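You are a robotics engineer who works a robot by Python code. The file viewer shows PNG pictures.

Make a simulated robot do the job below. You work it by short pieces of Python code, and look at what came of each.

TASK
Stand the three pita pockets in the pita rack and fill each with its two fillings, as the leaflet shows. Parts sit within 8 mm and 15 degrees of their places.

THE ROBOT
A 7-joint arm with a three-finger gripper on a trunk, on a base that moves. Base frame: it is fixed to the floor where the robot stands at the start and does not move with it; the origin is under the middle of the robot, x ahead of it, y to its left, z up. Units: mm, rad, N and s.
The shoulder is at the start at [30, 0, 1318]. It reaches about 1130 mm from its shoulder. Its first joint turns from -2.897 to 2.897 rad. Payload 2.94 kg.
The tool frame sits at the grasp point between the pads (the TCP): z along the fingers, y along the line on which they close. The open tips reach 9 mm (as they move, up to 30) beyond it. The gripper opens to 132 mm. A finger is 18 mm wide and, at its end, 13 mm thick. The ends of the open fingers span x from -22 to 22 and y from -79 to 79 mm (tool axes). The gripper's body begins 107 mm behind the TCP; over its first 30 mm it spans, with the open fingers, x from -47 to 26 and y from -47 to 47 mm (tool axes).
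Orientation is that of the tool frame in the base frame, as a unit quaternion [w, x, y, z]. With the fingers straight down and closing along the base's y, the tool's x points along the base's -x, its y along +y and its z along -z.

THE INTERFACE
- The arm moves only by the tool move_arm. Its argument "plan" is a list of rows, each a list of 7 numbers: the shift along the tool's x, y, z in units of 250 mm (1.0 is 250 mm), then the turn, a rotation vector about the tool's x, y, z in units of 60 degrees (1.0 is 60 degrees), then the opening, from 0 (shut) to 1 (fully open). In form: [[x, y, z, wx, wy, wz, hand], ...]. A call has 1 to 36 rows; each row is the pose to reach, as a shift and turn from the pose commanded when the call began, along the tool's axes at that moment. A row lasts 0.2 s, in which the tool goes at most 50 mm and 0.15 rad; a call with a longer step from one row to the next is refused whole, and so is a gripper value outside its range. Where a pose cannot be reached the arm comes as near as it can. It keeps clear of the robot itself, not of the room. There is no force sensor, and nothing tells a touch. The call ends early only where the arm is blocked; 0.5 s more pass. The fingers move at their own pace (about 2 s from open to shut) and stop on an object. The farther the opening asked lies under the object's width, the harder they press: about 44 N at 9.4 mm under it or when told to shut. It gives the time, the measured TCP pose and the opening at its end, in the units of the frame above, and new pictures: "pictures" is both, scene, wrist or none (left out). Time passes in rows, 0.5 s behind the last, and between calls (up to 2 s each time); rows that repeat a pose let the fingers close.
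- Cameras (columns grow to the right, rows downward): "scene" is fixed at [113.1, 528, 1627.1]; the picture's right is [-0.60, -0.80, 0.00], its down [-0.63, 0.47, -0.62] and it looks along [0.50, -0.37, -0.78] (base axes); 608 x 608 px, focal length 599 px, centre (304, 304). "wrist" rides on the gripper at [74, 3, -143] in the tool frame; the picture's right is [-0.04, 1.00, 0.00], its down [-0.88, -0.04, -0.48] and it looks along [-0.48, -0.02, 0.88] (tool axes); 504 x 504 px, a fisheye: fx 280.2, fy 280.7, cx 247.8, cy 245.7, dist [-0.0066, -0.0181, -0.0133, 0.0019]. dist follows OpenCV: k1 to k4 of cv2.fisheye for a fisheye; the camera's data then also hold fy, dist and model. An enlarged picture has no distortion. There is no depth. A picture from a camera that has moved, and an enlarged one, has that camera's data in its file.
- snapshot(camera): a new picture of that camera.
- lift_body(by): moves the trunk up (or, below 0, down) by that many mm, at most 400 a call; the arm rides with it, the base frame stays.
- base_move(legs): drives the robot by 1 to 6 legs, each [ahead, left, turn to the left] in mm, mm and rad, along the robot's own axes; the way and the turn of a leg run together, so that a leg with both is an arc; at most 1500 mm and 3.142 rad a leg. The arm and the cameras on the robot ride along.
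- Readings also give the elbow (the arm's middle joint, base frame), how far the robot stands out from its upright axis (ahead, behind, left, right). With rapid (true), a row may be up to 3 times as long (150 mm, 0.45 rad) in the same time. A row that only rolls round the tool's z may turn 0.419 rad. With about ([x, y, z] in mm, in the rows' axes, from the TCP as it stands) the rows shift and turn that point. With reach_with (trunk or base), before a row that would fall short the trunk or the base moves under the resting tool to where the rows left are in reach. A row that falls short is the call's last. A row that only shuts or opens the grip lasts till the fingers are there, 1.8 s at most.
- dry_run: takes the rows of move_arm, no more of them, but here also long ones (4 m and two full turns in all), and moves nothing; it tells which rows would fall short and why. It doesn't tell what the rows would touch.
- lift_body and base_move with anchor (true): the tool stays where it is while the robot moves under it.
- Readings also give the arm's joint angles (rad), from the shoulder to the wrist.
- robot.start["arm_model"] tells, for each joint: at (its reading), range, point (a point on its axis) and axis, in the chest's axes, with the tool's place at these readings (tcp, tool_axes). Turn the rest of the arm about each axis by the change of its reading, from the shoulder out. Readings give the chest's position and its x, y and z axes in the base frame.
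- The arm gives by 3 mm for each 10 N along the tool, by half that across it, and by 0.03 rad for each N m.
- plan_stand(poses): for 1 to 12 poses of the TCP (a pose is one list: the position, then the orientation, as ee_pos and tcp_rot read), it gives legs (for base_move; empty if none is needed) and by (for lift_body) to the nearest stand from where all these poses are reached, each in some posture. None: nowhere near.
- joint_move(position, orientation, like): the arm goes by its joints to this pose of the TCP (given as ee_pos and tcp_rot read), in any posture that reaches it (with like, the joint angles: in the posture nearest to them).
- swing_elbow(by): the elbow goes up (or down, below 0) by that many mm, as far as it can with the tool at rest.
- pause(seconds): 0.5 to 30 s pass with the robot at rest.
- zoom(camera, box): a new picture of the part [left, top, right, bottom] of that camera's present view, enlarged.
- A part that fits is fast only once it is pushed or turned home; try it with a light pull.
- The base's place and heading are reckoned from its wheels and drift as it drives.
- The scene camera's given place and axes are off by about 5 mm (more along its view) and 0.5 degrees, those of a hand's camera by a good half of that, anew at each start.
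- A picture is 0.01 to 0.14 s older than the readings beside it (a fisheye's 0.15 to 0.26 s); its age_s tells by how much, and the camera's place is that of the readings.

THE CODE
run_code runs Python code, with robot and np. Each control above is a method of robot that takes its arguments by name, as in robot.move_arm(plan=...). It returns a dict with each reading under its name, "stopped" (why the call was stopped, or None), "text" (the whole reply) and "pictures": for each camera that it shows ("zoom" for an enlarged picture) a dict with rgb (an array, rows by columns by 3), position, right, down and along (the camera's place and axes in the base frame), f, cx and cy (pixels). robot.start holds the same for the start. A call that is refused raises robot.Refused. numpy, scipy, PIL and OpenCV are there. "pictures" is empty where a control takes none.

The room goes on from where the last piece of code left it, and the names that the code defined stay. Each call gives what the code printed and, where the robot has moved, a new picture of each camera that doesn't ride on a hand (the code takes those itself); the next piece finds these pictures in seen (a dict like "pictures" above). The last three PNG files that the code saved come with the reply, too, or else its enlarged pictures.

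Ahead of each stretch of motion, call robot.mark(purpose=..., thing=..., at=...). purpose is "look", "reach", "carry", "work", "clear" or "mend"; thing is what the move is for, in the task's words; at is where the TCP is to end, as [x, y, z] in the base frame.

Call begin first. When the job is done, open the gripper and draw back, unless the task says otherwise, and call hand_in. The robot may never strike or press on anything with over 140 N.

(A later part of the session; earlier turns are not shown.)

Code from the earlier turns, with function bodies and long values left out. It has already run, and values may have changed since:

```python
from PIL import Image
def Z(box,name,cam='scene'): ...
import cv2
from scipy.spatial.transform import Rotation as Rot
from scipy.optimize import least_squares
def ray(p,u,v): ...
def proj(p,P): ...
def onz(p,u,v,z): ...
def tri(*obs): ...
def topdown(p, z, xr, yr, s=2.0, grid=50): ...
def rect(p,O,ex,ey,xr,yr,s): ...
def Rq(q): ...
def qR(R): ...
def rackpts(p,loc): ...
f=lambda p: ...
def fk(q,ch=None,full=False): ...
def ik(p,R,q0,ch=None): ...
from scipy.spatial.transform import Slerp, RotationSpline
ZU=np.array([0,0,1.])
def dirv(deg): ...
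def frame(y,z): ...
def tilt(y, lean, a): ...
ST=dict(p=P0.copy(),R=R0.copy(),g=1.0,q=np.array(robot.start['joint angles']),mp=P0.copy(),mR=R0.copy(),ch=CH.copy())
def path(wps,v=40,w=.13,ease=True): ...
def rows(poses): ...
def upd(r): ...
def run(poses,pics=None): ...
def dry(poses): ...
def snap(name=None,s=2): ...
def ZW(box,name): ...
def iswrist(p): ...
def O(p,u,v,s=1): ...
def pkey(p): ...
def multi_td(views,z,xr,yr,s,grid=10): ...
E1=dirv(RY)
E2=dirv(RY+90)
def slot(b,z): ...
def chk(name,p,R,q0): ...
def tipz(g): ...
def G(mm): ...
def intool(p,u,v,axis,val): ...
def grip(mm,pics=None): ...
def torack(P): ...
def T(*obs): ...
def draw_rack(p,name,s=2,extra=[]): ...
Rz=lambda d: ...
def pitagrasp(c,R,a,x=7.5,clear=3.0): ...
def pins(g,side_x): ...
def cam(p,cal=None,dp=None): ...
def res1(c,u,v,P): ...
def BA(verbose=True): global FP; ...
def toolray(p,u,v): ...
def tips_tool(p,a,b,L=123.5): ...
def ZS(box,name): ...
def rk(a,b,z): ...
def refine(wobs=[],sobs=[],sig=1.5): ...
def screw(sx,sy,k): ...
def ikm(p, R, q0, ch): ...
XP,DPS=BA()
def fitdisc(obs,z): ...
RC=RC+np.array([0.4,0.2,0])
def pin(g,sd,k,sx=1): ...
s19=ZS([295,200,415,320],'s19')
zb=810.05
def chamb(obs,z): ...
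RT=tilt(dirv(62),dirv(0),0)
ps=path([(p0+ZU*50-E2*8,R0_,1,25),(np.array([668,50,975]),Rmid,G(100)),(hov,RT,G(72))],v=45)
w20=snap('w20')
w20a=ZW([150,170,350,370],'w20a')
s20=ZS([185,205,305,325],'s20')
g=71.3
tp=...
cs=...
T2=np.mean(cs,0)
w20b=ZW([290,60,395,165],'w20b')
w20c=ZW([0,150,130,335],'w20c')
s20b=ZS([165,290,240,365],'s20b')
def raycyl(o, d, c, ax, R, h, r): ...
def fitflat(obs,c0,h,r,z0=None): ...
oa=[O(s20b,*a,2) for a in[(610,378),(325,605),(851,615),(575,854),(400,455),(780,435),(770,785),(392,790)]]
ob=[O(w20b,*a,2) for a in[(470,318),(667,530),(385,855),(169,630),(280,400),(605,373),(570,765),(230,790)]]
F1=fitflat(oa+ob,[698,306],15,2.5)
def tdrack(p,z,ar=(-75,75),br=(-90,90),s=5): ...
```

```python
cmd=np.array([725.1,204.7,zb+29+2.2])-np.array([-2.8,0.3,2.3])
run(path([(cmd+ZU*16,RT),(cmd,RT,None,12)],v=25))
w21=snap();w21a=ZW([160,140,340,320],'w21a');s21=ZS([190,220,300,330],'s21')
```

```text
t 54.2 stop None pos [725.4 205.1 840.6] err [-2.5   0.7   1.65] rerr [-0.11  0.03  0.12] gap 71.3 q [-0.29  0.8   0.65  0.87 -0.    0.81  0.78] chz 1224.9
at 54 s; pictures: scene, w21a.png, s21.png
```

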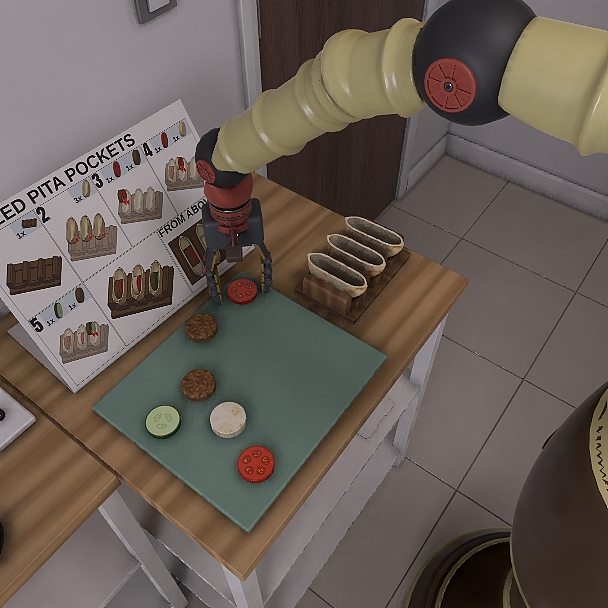

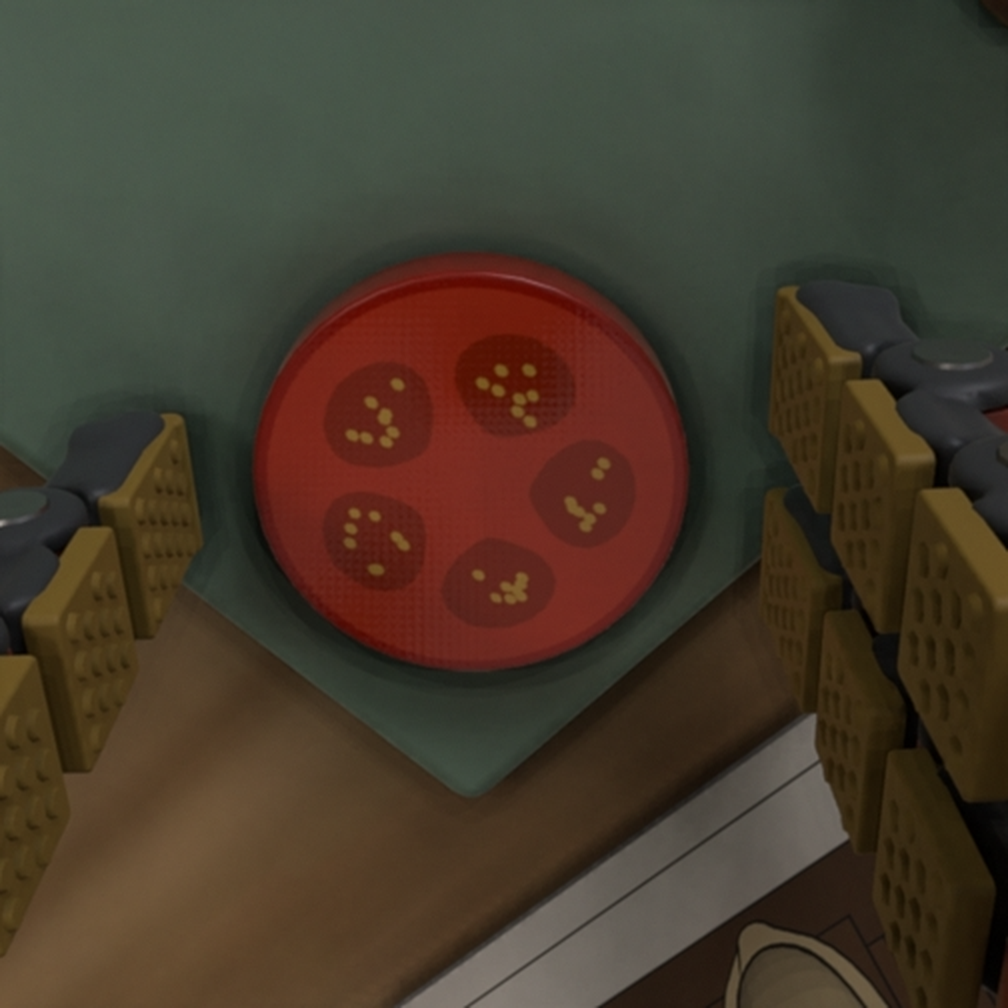

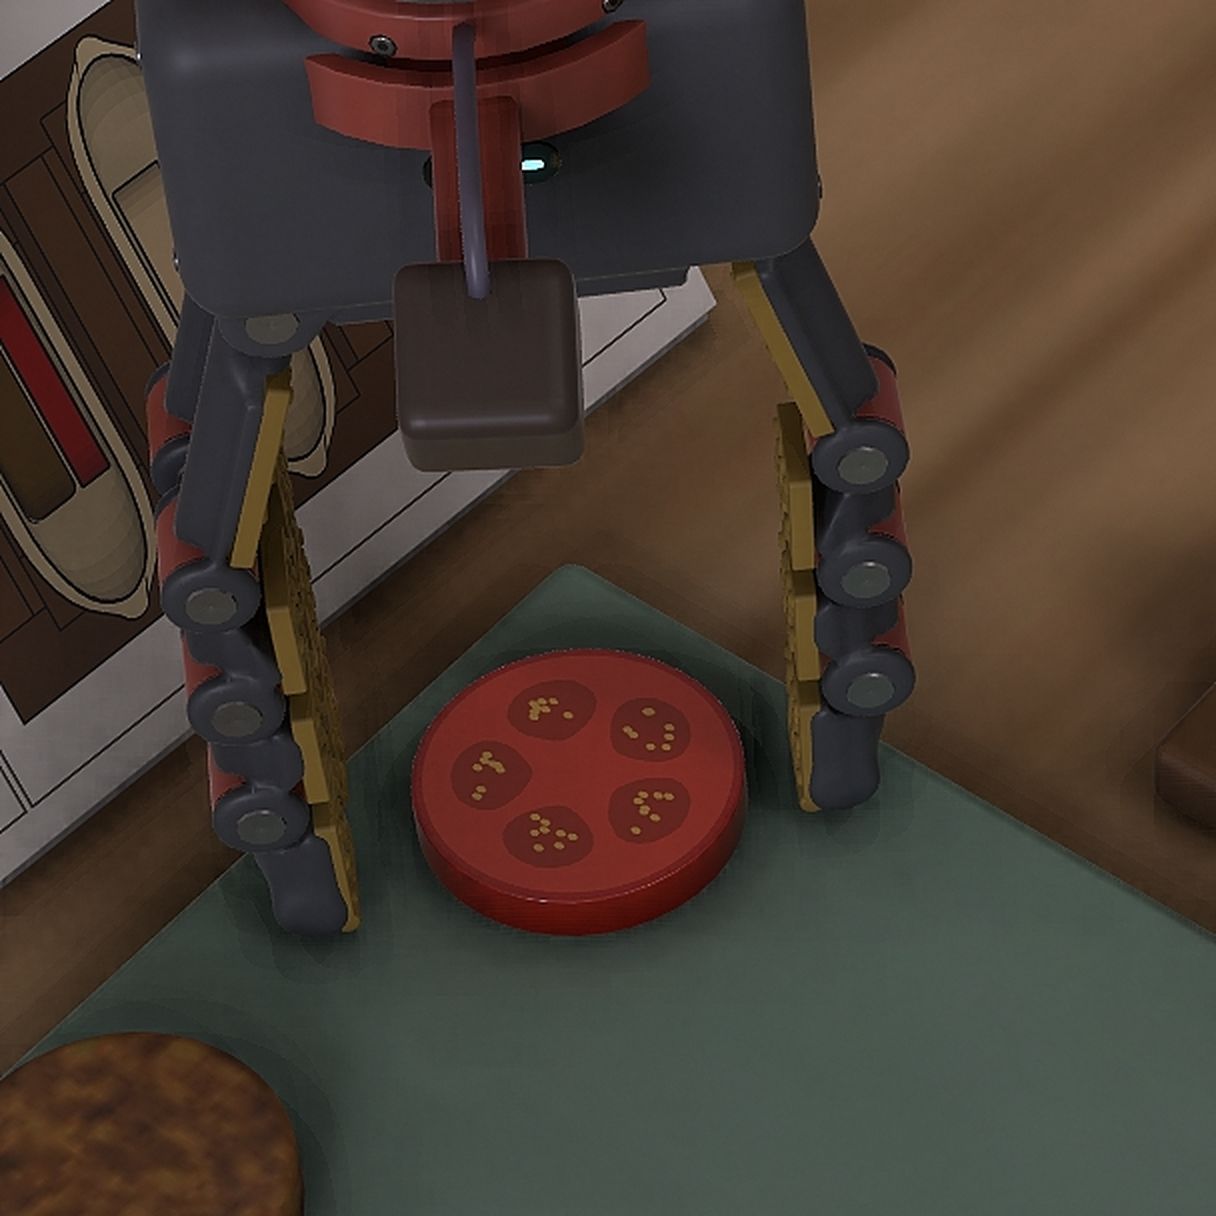

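```python
tp,tR=refine([(c,O(w21a,*b,2)) for c,b in zip(cs,[(379,414),(516,385),(583,494),(499,583),(374,541)])],
 [(pin(g,1,0),O(s21,211,606,2)),(pin(g,1,1),O(s21,238,718,2)),(pin(g,1,2),O(s21,262,826,2)),(pin(g,-1,0),O(s21,863,464,2)),(pin(g,-1,1),O(s21,866,578,2)),(pin(g,-1,2),O(s21,870,689,2))])
print('true-cmd',tp-ST['p'],'tomato top in tool',tR.T@(T2-tp))
off=tp-ST['p'];hT=tR.T@(T2-tp)
grip(48)
w22a=ZW([160,140,340,320],'w22a')
```

```text
dp [ 0.97  0.14 -0.3 ] [-0.04 -0.08 -0.03] res [0.49 0.01 0.5  0.71 0.75 0.85 0.52 1.24 0.86 0.39 0.73]
true-cmd [-1.53  0.84  1.35] tomato top in tool [ 0.88 -1.02 21.13]
t 55.4 stop None pos [725.9 204.9 839.9] err [-2.    0.5   0.95] rerr [-0.22  0.06  0.12] gap 52.7 q [-0.29  0.8   0.65  0.87 -0.    0.81  0.78] chz 1224.9
at 55 s; pictures: scene, w22a.png
```

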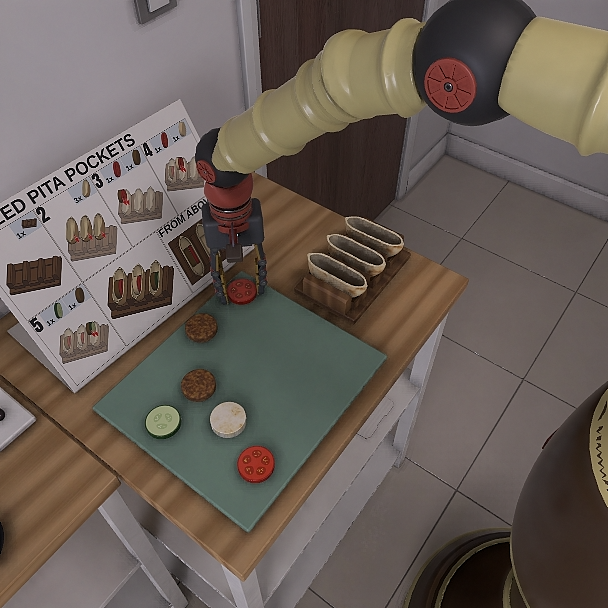

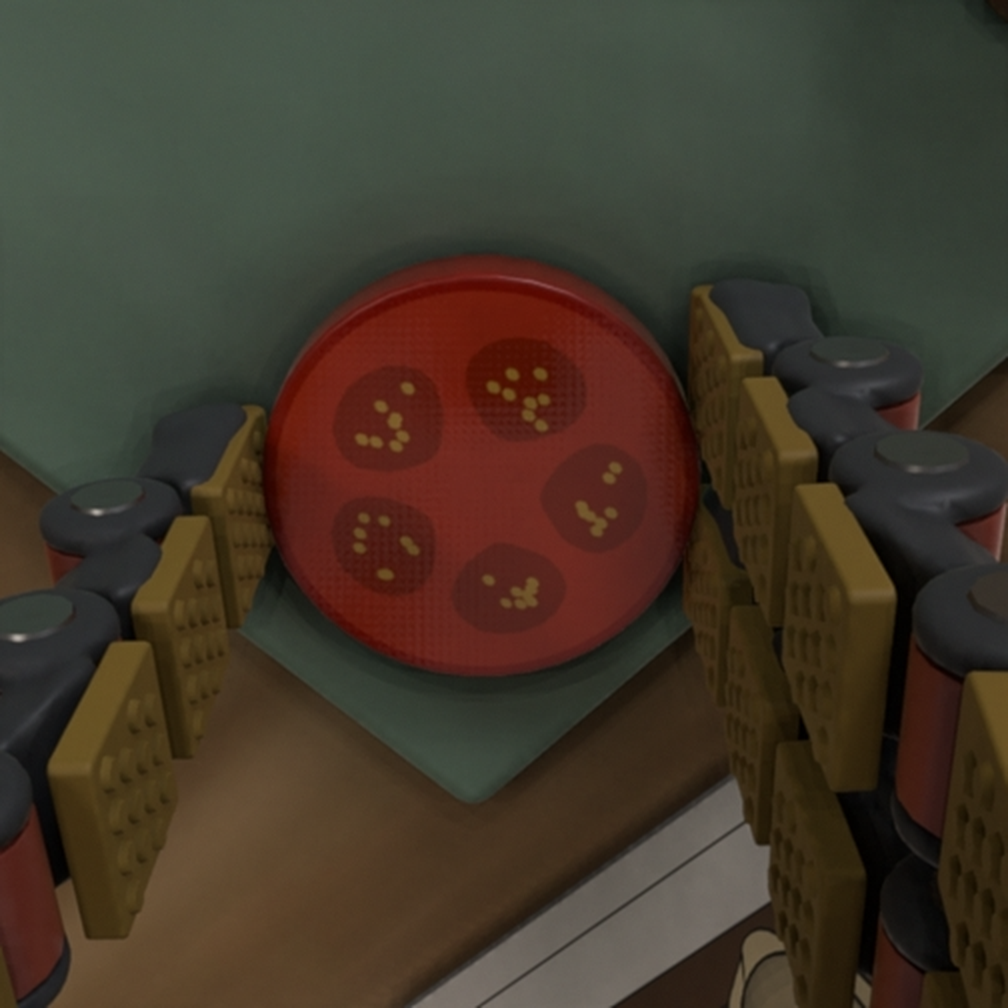

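```python
RV=tilt(E1,E2,0)
top=np.r_[F1[:2],zb+15+9+1.0]+E2*2.0
tgt=top-RV@np.array([0.6,0,21.1])
robot.mark(purpose='carry',thing='tomato slice',at=list(map(float,tgt)))
cmd=tgt-np.array([-1.8,0.8,1.6])
sl=Slerp([0,1],Rot.from_matrix([ST['R'],RV]))
p0=ST['p']
run(path([(p0+ZU*26+(cmd-p0)*[.08,.08,0],sl(.1).as_matrix(),None,22),((p0+cmd)/2*[1,1,0]+ZU*(p0[2]+38),sl(.55).as_matrix()),(cmd+ZU*14,RV),(cmd,RV,None,10)],v=35))
w23a=ZW([160,140,340,320],'w23a');s23=ZS([145,250,255,360],'s23');w23=snap('w23')
```

```text
t 57.9 stop None pos [696.5 307.9 856.2] err [-2.28  1.61  1.65] rerr [-0.23 -0.12  0.23] gap 52.7 q [-0.43  0.8   0.62  0.87 -0.    0.84  1.7 ] chz 1224.3
at 58 s; pictures: scene, w23a.png, s23.png, w23.png
```

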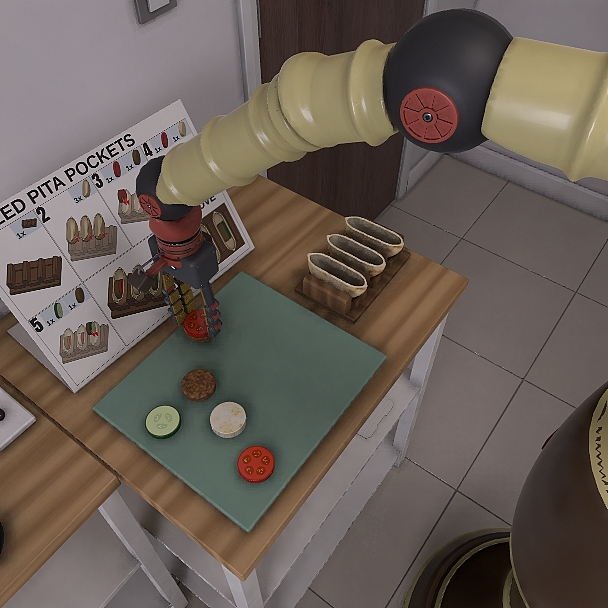

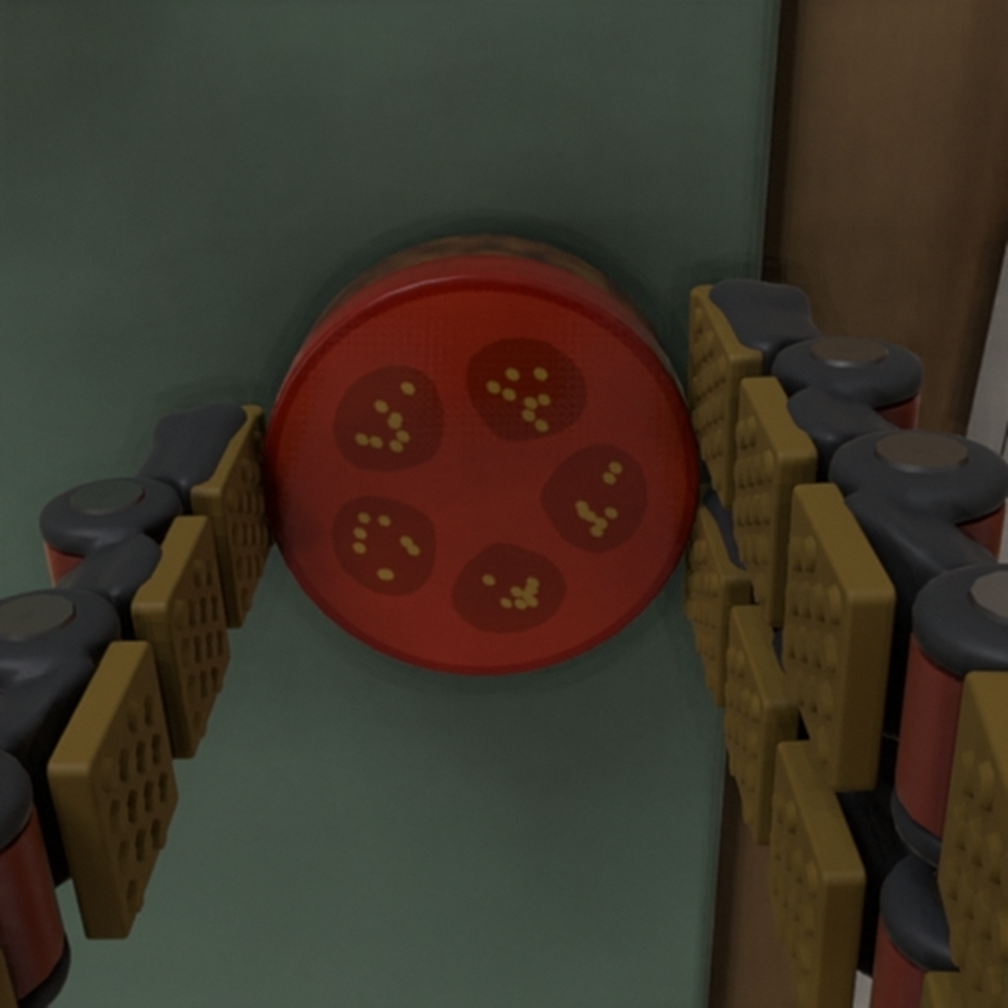

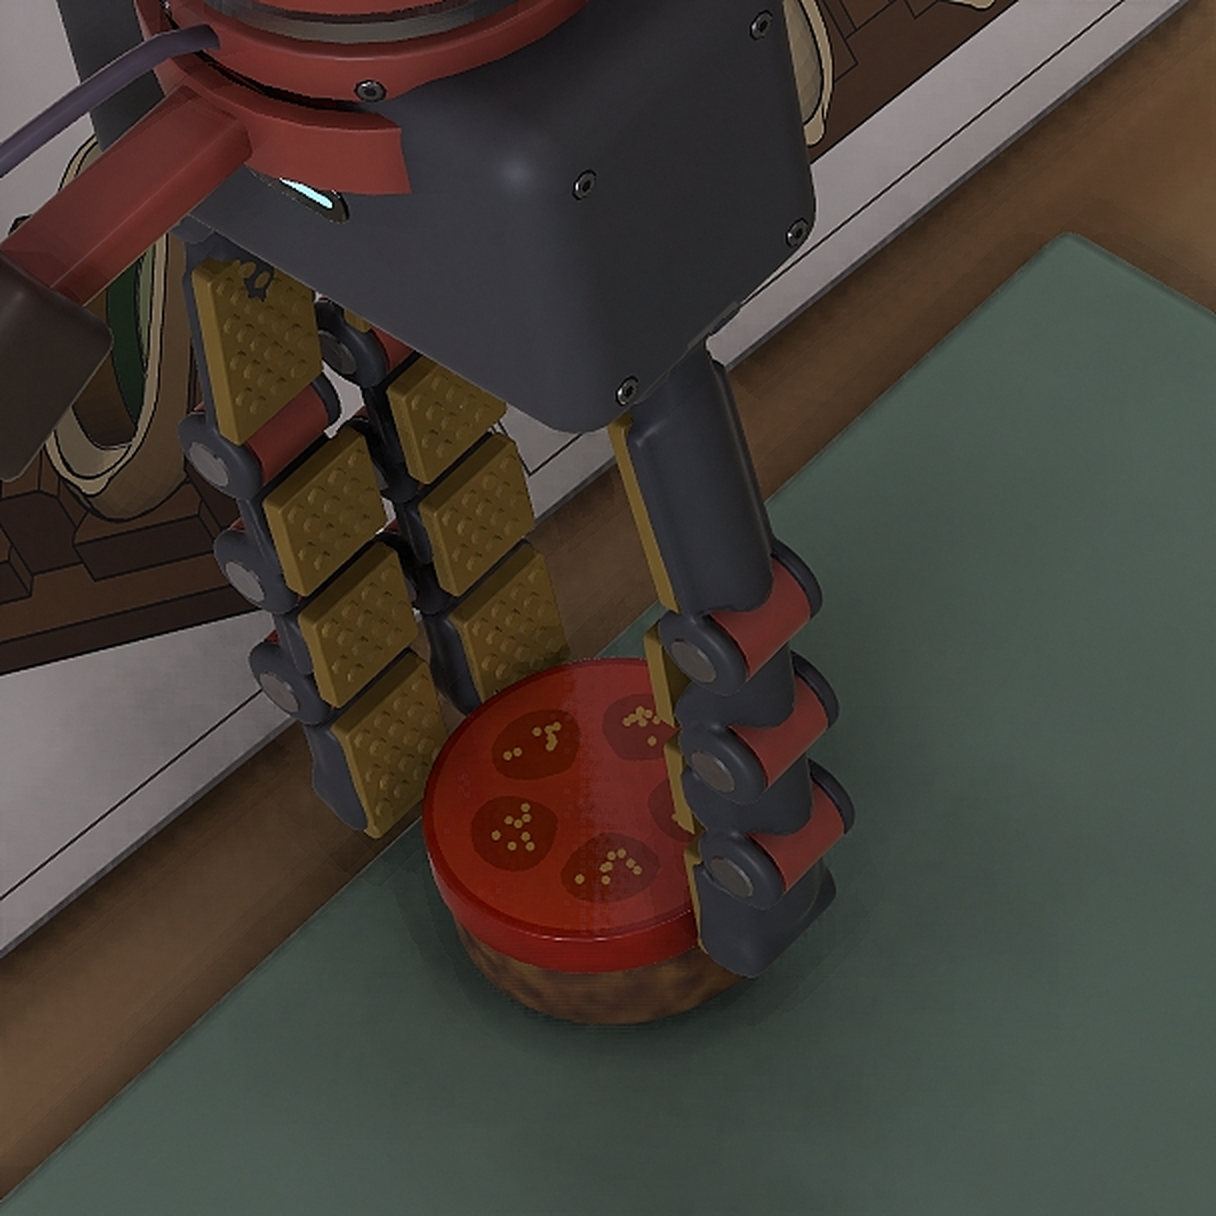

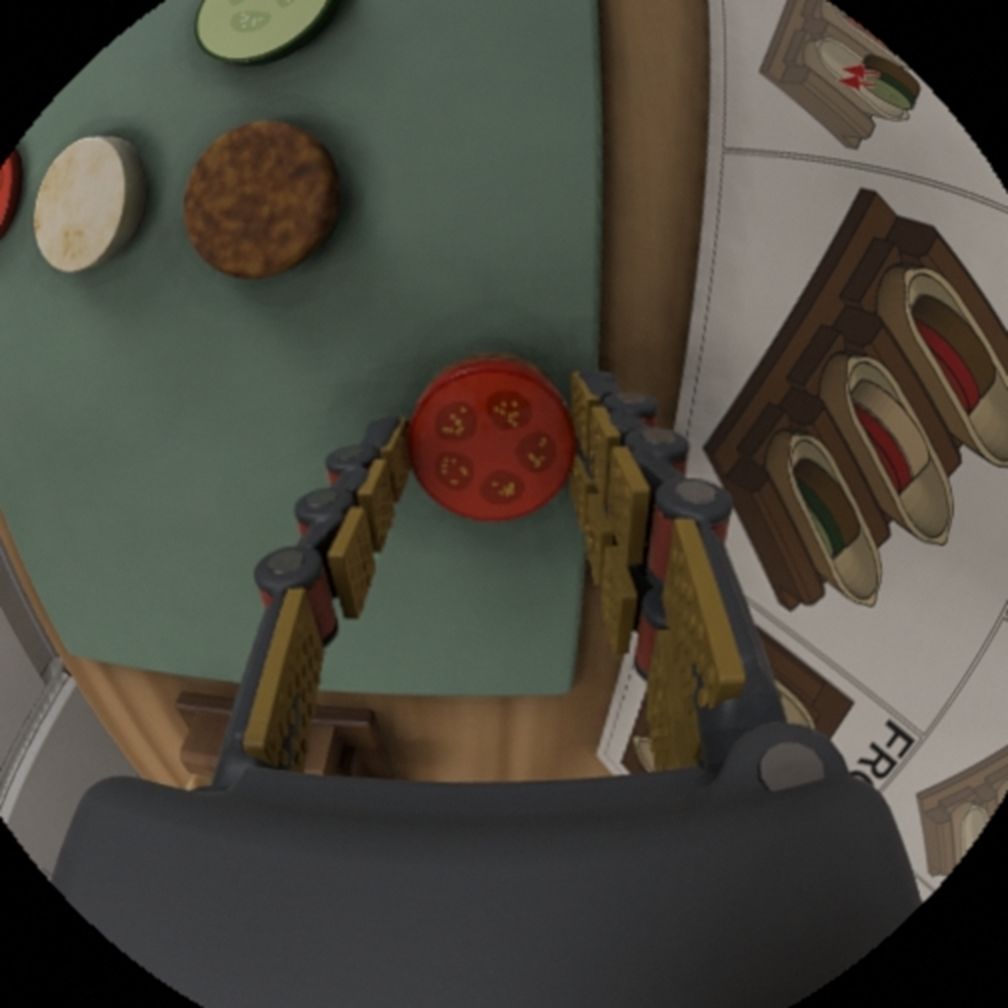

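```python
g=52.7
tp,tR=refine([(XP['l3b'],O(w23,704,447,2)),(XP['l3a'],O(w23,864,189,2)),(XP['lx'],O(w23,724,150,2)),(XP['l5b'],O(w23,760,72,2)),(XP['lTL'],O(w23,854,704,2))],
 [(screw(1,-1,0),O(s23,585,185,2)),(screw(-1,-1,0),O(s23,761,24,2)),(screw(1,-1,1),O(s23,627,391,2)),(screw(-1,-1,1),O(s23,797,233,2)),(pin(g,-1,0),O(s23,692,659,2)),(pin(g,-1,2),O(s23,730,877,2)),(pin(g,1,0),O(s23,208,463,2)),(pin(g,1,2),O(s23,280,692,2))])
print('true-cmd',tp-ST['p'])
c3=[T(O(s23,*a,2),O(w23a,*b,2)) for a,b in[((610,868),(388,418)),((514,833),(526,390)),((537,745),(594,498))]]
print(c3)
ctr=chamb([O(w23a,*b,2) for b in[(388,418),(526,390),(594,498),(509,588),(384,546)]],np.mean([c[0][2] for c in c3]));print(ctr,'offset e1,e2',(ctr-np.r_[F1[:2],0])@E1,(ctr-np.r_[F1[:2],0])@E2)
```

```text
dp [ 0.32 -0.03  1.62] [ 0.23  0.12 -0.  ] res [2.08 0.59 1.04 0.62 0.41 0.38 0.63 0.43 0.47 0.63 0.76 0.59 0.37]
true-cmd [-1.95  1.58  3.27]
[(array([684.06, 313.63, 835.79]), [0.4, 0.4]), (array([698.9 , 321.45, 835.32]), [0.1, 0.1]), (array([710.67, 310.49, 836.12]), [0.2, 0.2])]
[697.   307.89 835.75] offset e1,e2 0.2595376679691039 2.155854326023498
at 58 s; pictures: none, as the robot has not moved
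```

```python
robot.mark(purpose='clear',thing='tomato slice',at=list(map(float,ST['p'])))
grip(68)
AS=16
RS=tilt(E1,E2,AS)
def stackpose(c,R,lean,a=AS,clear=1.8):
    a=np.radians(a);return np.r_[c[:2],zb+clear+29*np.cos(a)+22*np.sin(a)]+lean*(-0.7+29*np.sin(a))
tgt=stackpose(F1,RS,E2)
robot.mark(purpose='reach',thing='falafel and tomato slice',at=list(map(float,tgt)))
cmd=tgt-np.array([-1.9,1.2,2.4])
run(path([(cmd+ZU*4,Slerp([0,1],Rot.from_matrix([ST['R'],RS]))(.85).as_matrix()),(cmd,RS,None,8)],v=15))
w24a=ZW([160,140,340,320],'w24a');s24=ZS([135,255,255,375],'s24');w24=snap('w24')
```

```text
t 58.8 stop None pos [696.9 308.  855.9] err [-1.88  1.71  1.35] rerr [-0.25  0.04  0.23] gap 68.2 q [-0.43  0.81  0.62  0.86 -0.01  0.84  1.7 ] chz 1224.3
t 60.1 stop None pos [695.6 311.8 845.1] err [-1.5   0.29  1.71] rerr [-0.02 -0.1  -0.07] gap 68.2 q [-0.54  0.89  0.59  0.8  -0.34  0.95  2.01] chz 1224.3
at 60 s; pictures: scene, w24a.png, s24.png, w24.png
```

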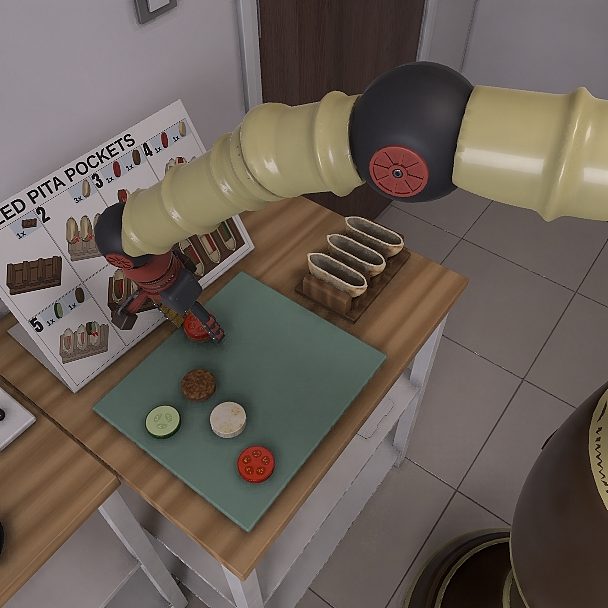

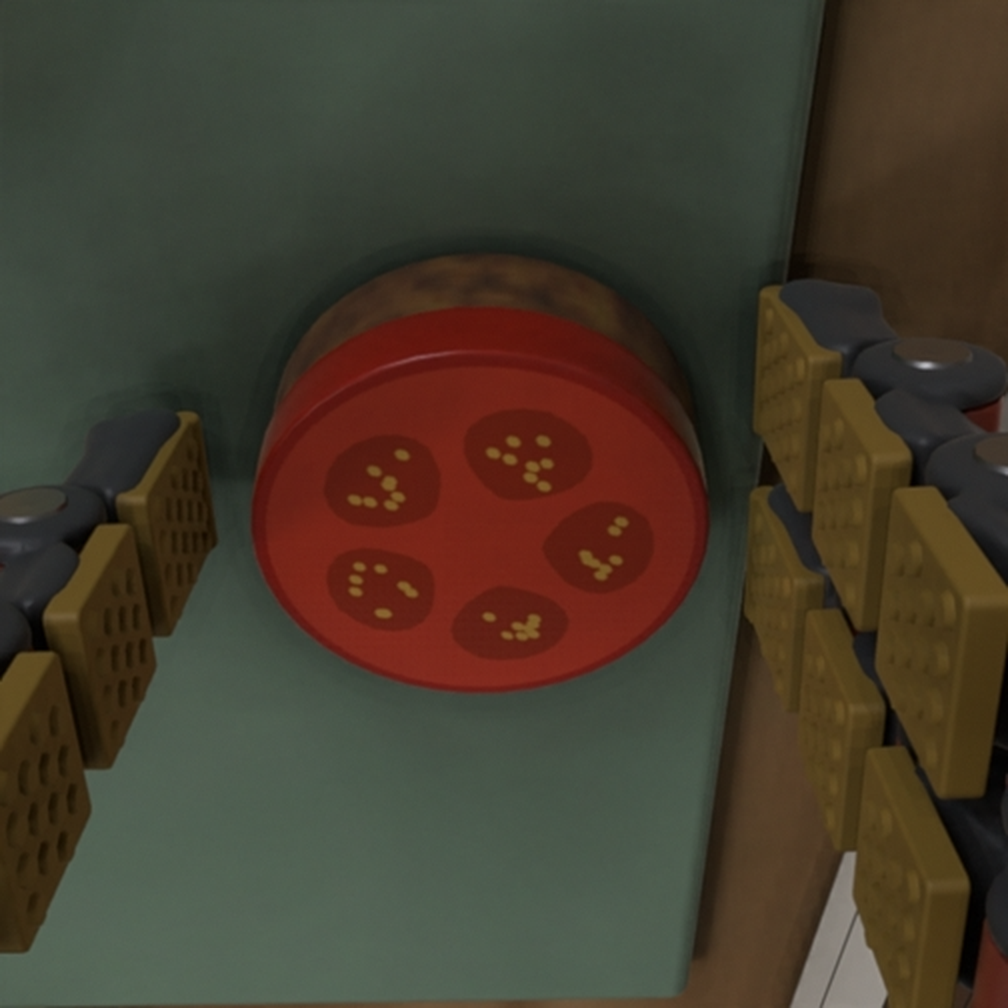

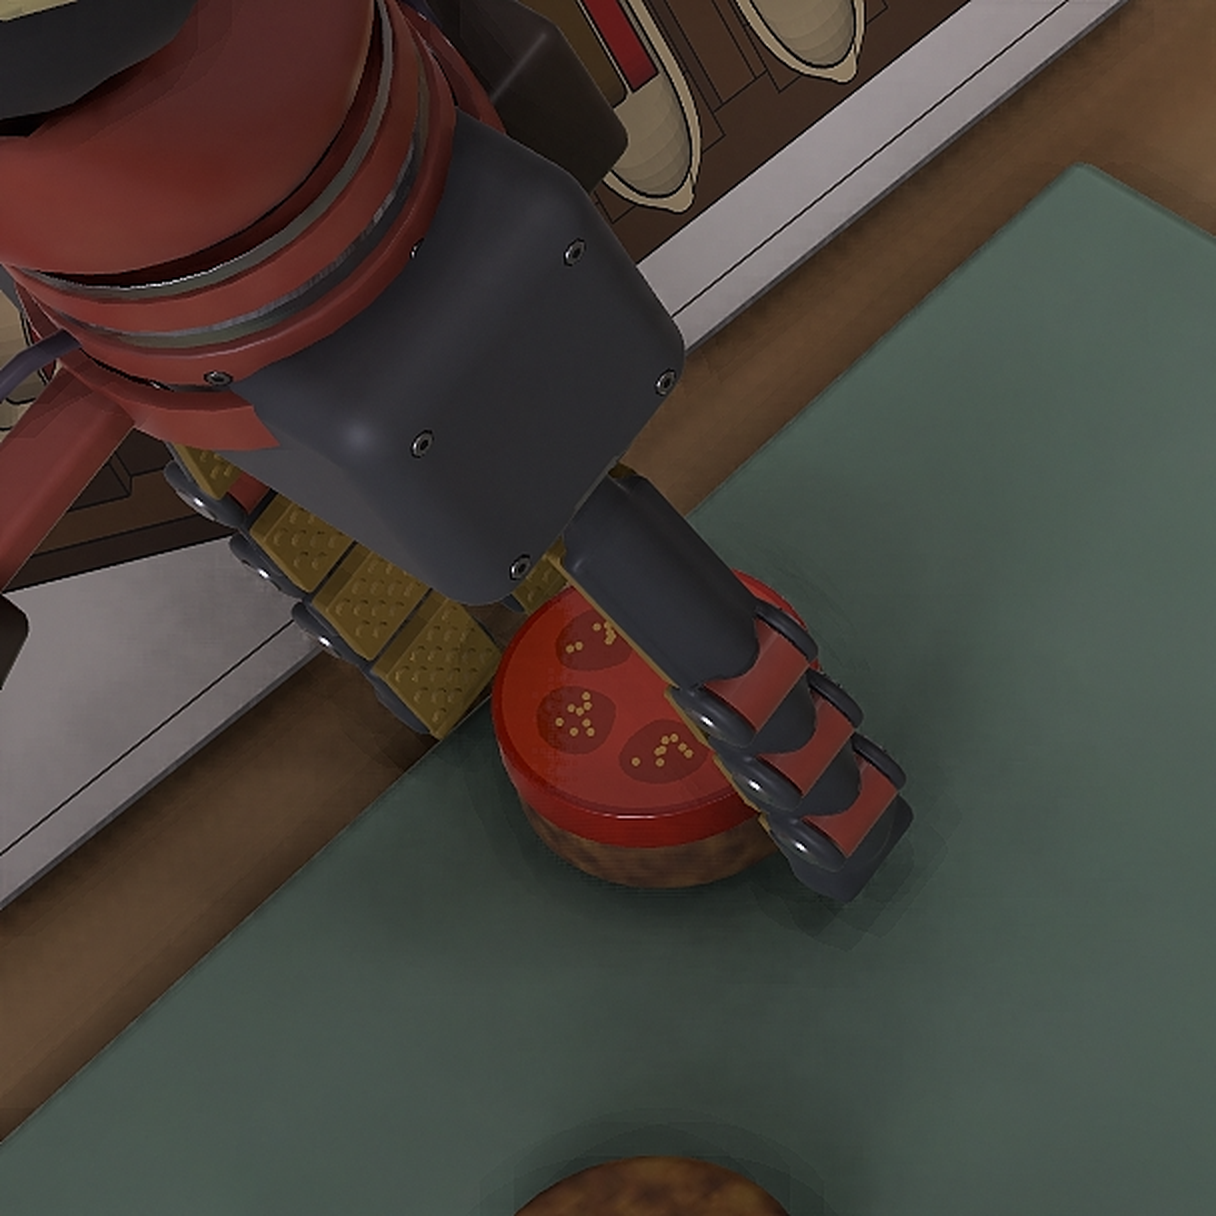

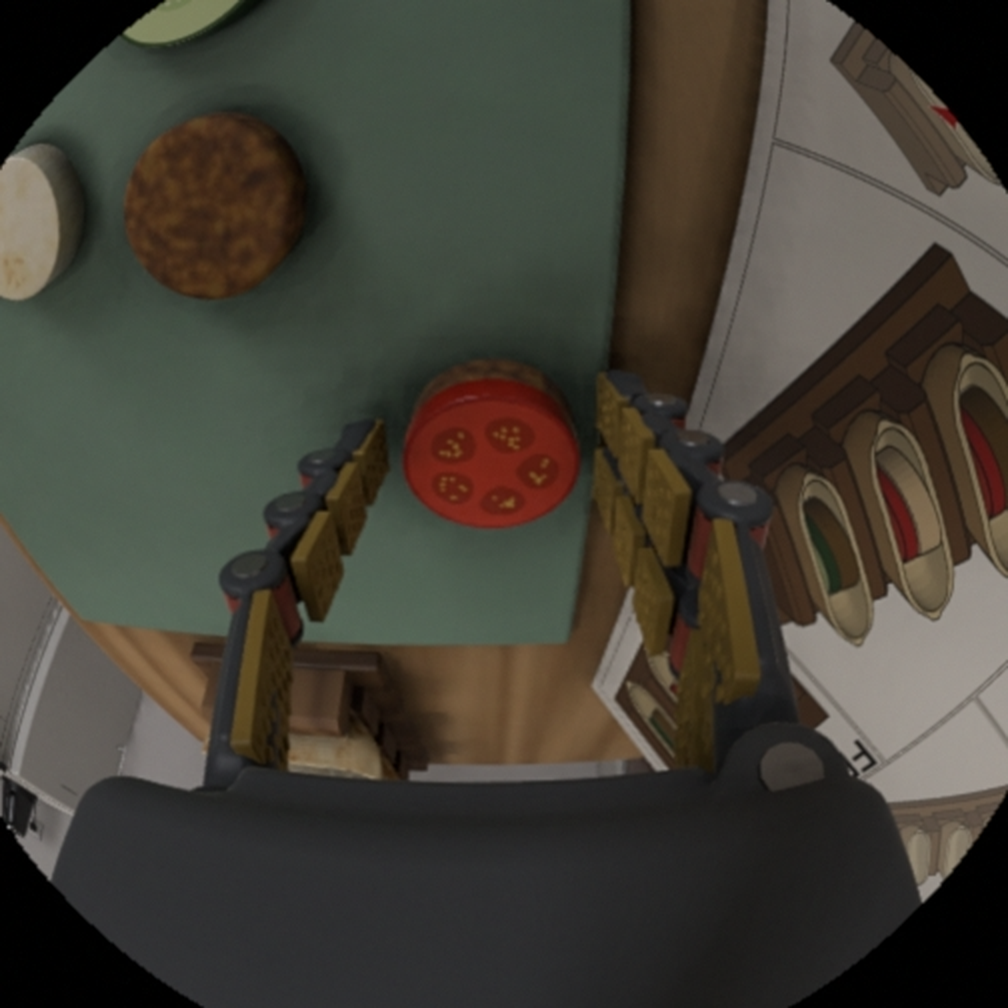

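```python
tp,tR=refine([(XP['l3a'],O(w24,936,243,2)),(XP['lx'],O(w24,775,143,2)),(XP['l5b'],O(w24,832,62,2)),(XP['lTL'],O(w24,829,716,2)),(XP['lBR'],O(w24,615,697,2))],
 [(screw(1,-1,0),O(s24,422,444,2)),(screw(-1,-1,0),O(s24,574,252,2)),(screw(1,-1,1),O(s24,519,567,2)),(screw(-1,-1,1),O(s24,665,382,2))])
print('true-cmd',tp-ST['p'],tp)
c3=[T(O(s24,*a,2),O(w24a,*b,2)) for a,b in[((664,750),(383,481)),((576,719),(528,454))]];print(c3)
ctr=chamb([O(w24a,*b,2) for b in[(383,481),(528,454),(599,547),(510,623),(381,589)]],zb+24.1);print(ctr,tR.T@(ctr-tp))
print('falafel centre in tool',tR.T@(np.r_[F1[:2],zb+7.5]-tp),'axis',tR.T@ZU,'lowest',(tp+tR@[22,27,29])[2]-zb)
```

```text
dp [-1.51  1.58  1.72] [0.23 0.3  0.04] res [0.47 2.4  0.37 1.66 1.37 0.43 0.34 0.46 0.31]
true-cmd [-3.01  1.87  3.43] [694.09 313.38 846.82]
[(array([683.3 , 313.36, 834.94]), [0.3, 0.3]), (array([697.92, 321.4 , 834.71]), [0.1, 0.1])]
[696.21 306.99 834.15] [-3.05  0.13 14.03]
falafel centre in tool [-0.02  0.93 30.42] axis [-0.27 -0.   -0.96] lowest 2.8331512597934534
at 60 s; pictures: none, as the robot has not moved
```

```python
grip(44.5)
w25a=ZW([160,140,340,320],'w25a')
robot.mark(purpose='carry',thing='falafel and tomato slice',at=list(map(float,slot(36,888))))
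run(path([(ST['p']+np.array([-6,-8,45]),ST['R'])],v=22))
w26a=ZW([160,140,340,320],'w26a');s26=ZS([140,240,260,360],'s26')
```

```text
t 61.2 stop None pos [695.  312.8 845.1] err [-2.1   1.29  1.71] rerr [-0.21  0.03 -0.1 ] gap 52.6 q [-0.54  0.89  0.59  0.8  -0.34  0.95  2.01] chz 1224.3
t 62.4 stop None pos [689.7 304.7 889.7] err [-1.4   1.19  1.31] rerr [0.04 0.01 0.08] gap 52.6 q [-0.53  0.79  0.6   0.87 -0.33  0.97  2.  ] chz 1224.3
at 62 s; pictures: scene, w25a.png, w26a.png, s26.png
```

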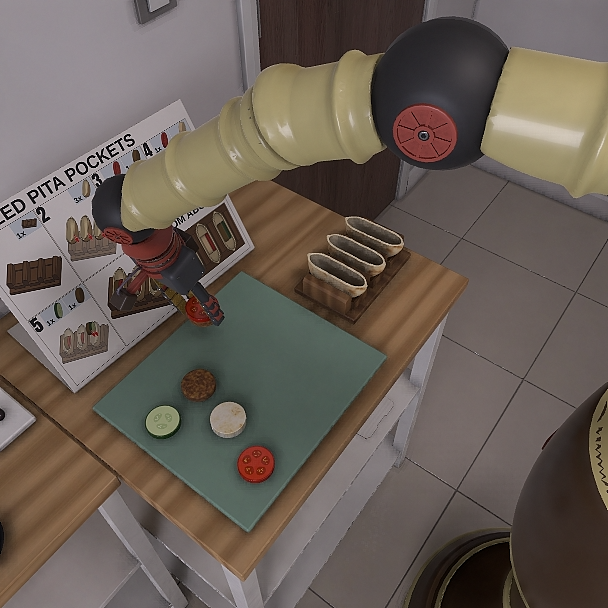

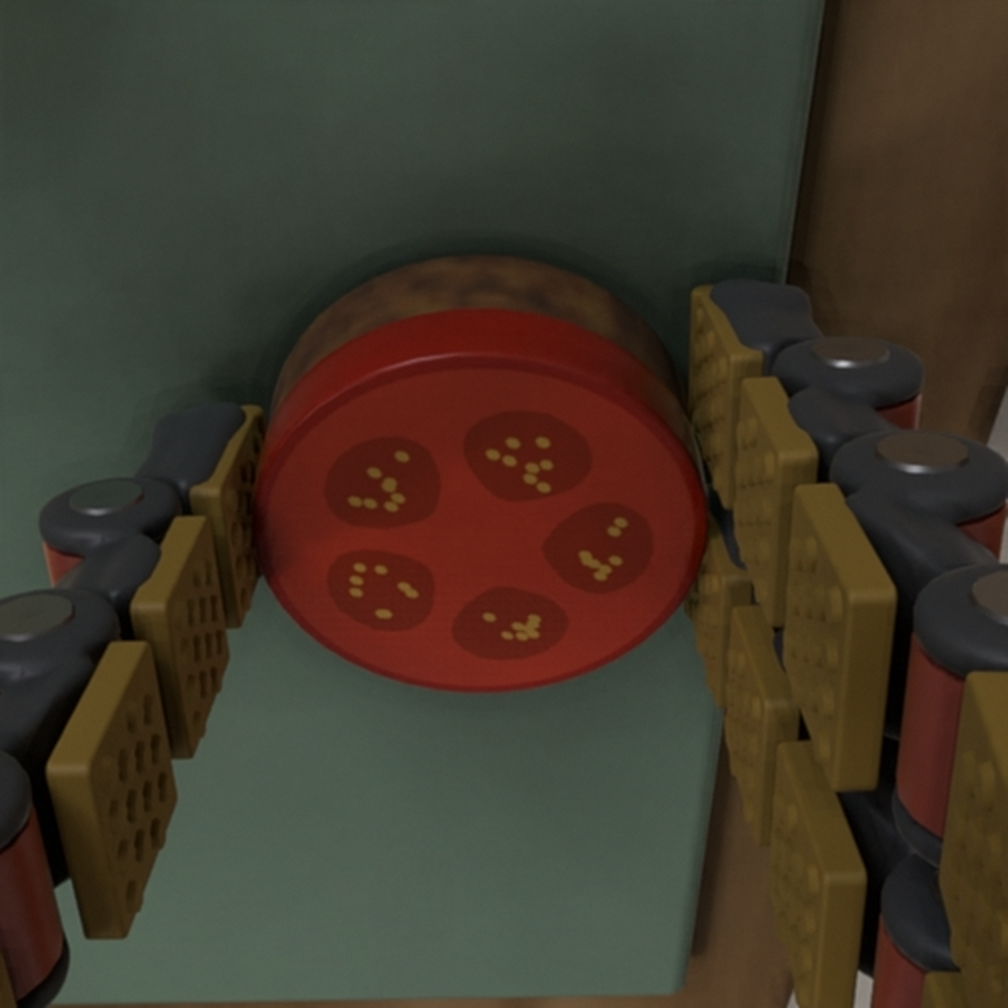

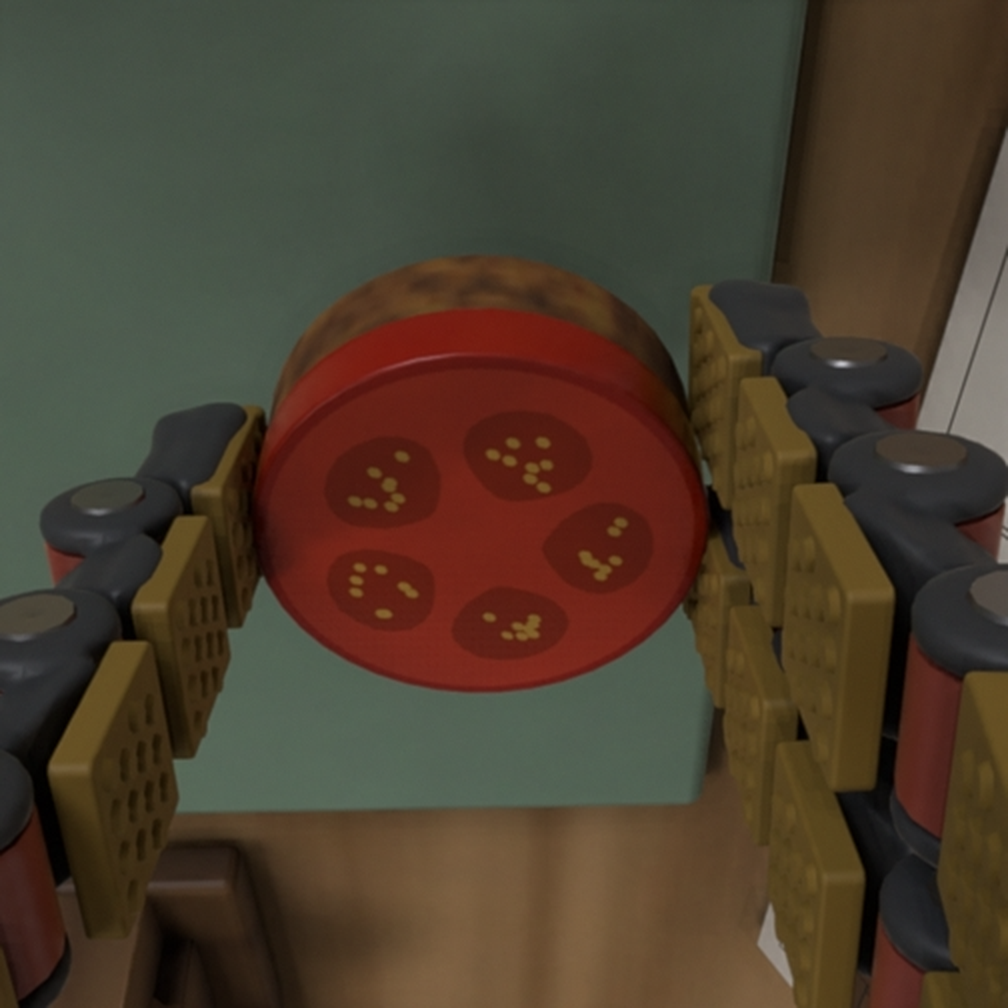

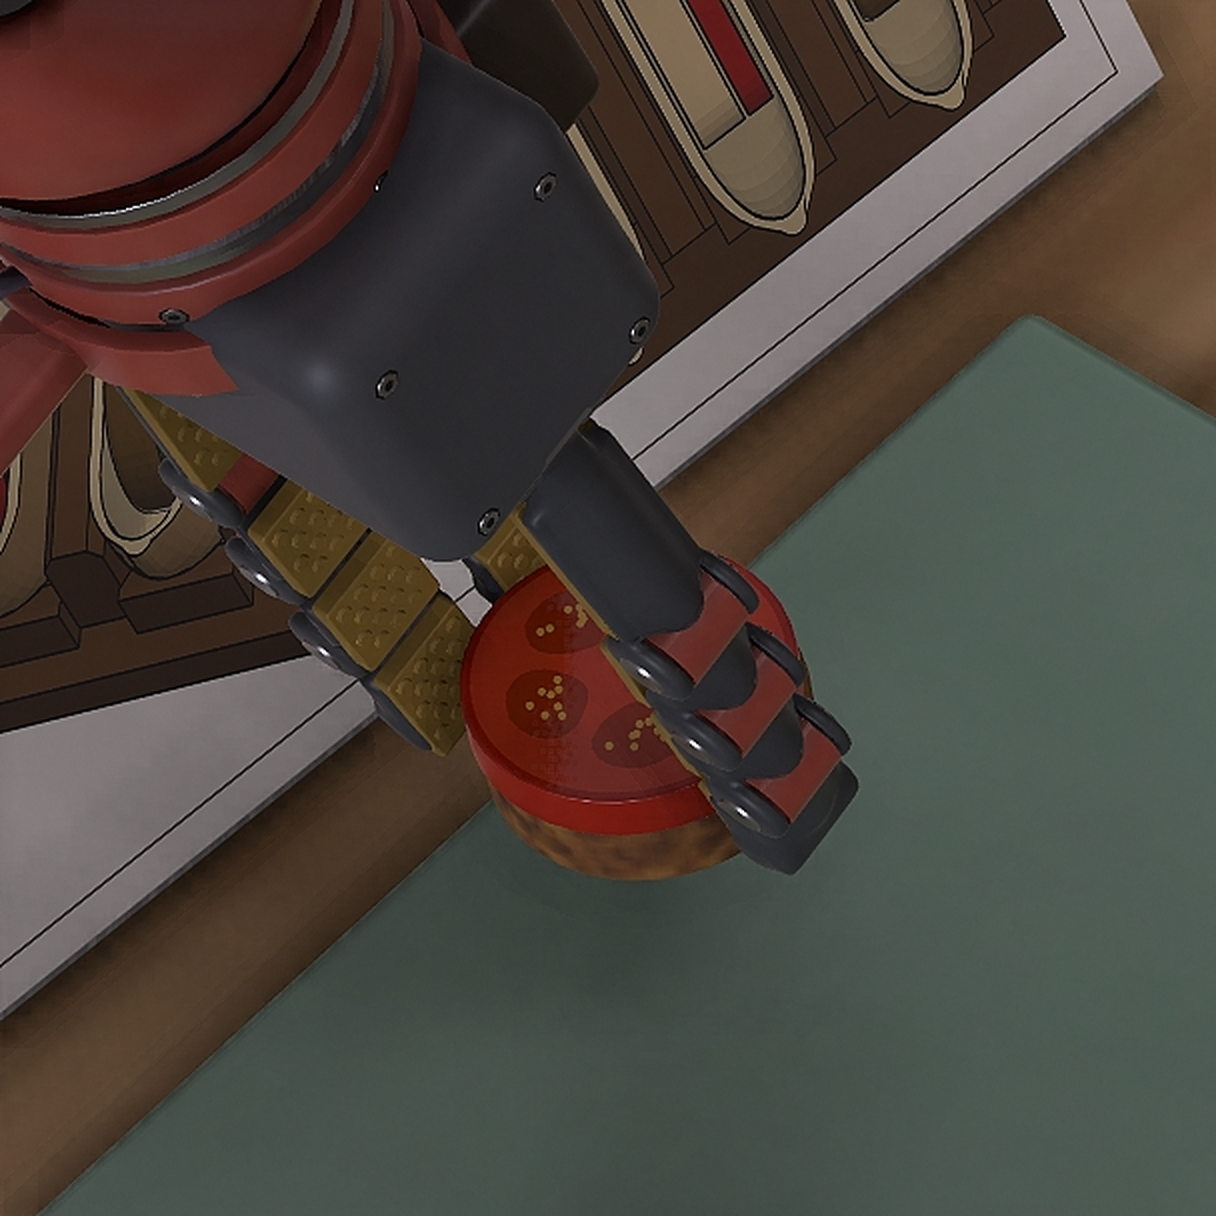

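```python
nt=np.array([-np.sin(np.radians(16)),0,-np.cos(np.radians(16))])
hS=np.array([-1.4,0.3,26.0])
PHI=10
def RF(a=16,phi=PHI,yaw=0): return Rz(yaw)@Rot.from_rotvec(-E2*np.radians(phi)).as_matrix()@tilt(E1,-E2,90-a)
RFill=RF()
print(RFill@nt,-E2)
offF=np.array([-1.5,0.5,1.5])
def fillpath(b,R,h,zh=901,off=offF):
    tgt=rk(0,b,zh)-R@h-off
    sl=Slerp([0,1],Rot.from_matrix([ST['R'],R]));Rm=sl(.7).as_matrix()
    c0=torack(ST['p']+ST['R']@h)
    return path([(rk(c0[0]*.3,min(150,c0[1]*.5+b*.5),925)-Rm@h,Rm),(tgt+ZU*14+E2*8,R),(tgt,R,None,15)],v=40)
ps=fillpath(59.5,RFill,hS)
dry(ps+[(ps[-1][0]-ZU*21,RFill,ST['g'])])
def audit(ps,h):
    q=ST['q']
    for p,R,g in ps[::2]+[ps[-1]]:
        q,e_=ikm(p,R,q,ST['ch']);print(torack(p+R@h),q,e_,'body',torack(p+R@[-47,-30,-125]),'fing',torack(p+R@[-22,27,29]))
audit(ps,hS)
```

```text
[ 0.3  -0.95  0.  ] [ 0.3  -0.95 -0.  ]
16 every row is in reach
[124.39 253.16 870.84] [-0.5   0.71  0.75  0.77 -0.26  0.96  1.91] 0.0 body [  93.21  240.22 1027.87] fing [151.2  232.54 872.41]
[103.47 236.86 892.01] [-0.38  0.77  0.29  1.32  0.04  0.73  1.59] 0.0 body [  69.7   185.83 1040.52] fing [130.72 216.97 889.2 ]
[ 82.7  215.08 907.12] [-0.24  0.71  0.31  1.41  0.43  0.72  1.14] 0.0 body [  47.4   129.09 1038.12] fing [110.46 196.97 900.25]
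[ 62.48 188.42 917.39] [-0.1   0.74  0.28  1.46  0.72  0.86  0.76] 0.0 body [  26.81   72.72 1022.93] fing [ 90.79 173.02 907.02]
[ 43.22 157.52 923.93] [0.04 0.84 0.22 1.47 0.88 1.06 0.52] 0.0 body [  8.36  19.12 997.61] fing [ 72.07 145.6  910.82]
[ 21.74 114.2  924.13] [0.18 1.   0.14 1.42 0.93 1.31 0.38] 0.0 body [-11.19 -38.51 961.45] fing [ 51.11 106.34 909.23]
[  2.57  69.86 915.15] [0.29 1.2  0.07 1.29 0.96 1.58 0.31] 0.0 body [-27.42 -87.93 913.79] fing [ 32.38  66.37 899.49]
[  1.28  58.57 899.5 ] [0.3  1.27 0.07 1.22 0.96 1.63 0.3 ] 0.0 body [-28.18 -99.15 892.06] fing [ 31.16  55.78 883.82]
[  1.28  58.57 899.5 ] [0.3  1.27 0.07 1.22 0.96 1.63 0.3 ] 0.0 body [-28.18 -99.15 892.06] fing [ 31.16  55.78 883.82]
at 62 s; pictures: scene
```

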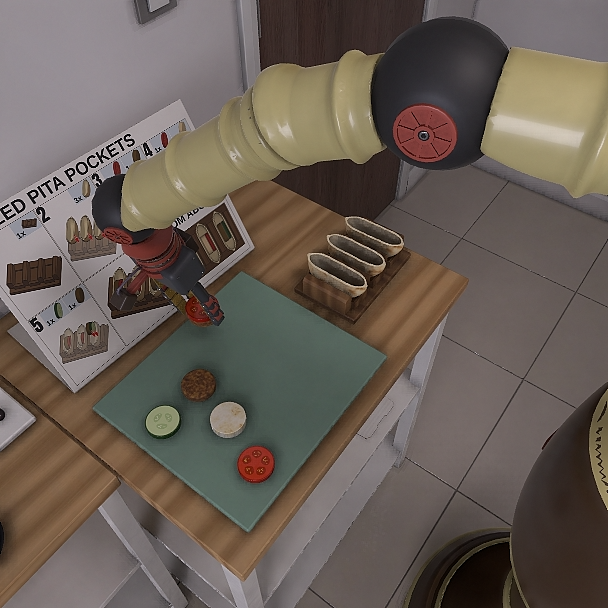

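```python
run(ps)
w27=snap('w27');w27a=ZW([140,150,360,370],'w27a');s27=ZS([295,205,405,315],'s27')
```

```text
t 66.6 stop None pos [634.7  45.2 910.5] err [-1.63  1.32  2.67] rerr [-0.04 -0.24  0.08] gap 52.6 q [0.3  0.94 0.69 0.82 0.96 1.68 0.38] chz 1206.3
at 67 s; pictures: scene, w27.png, w27a.png, s27.png
```

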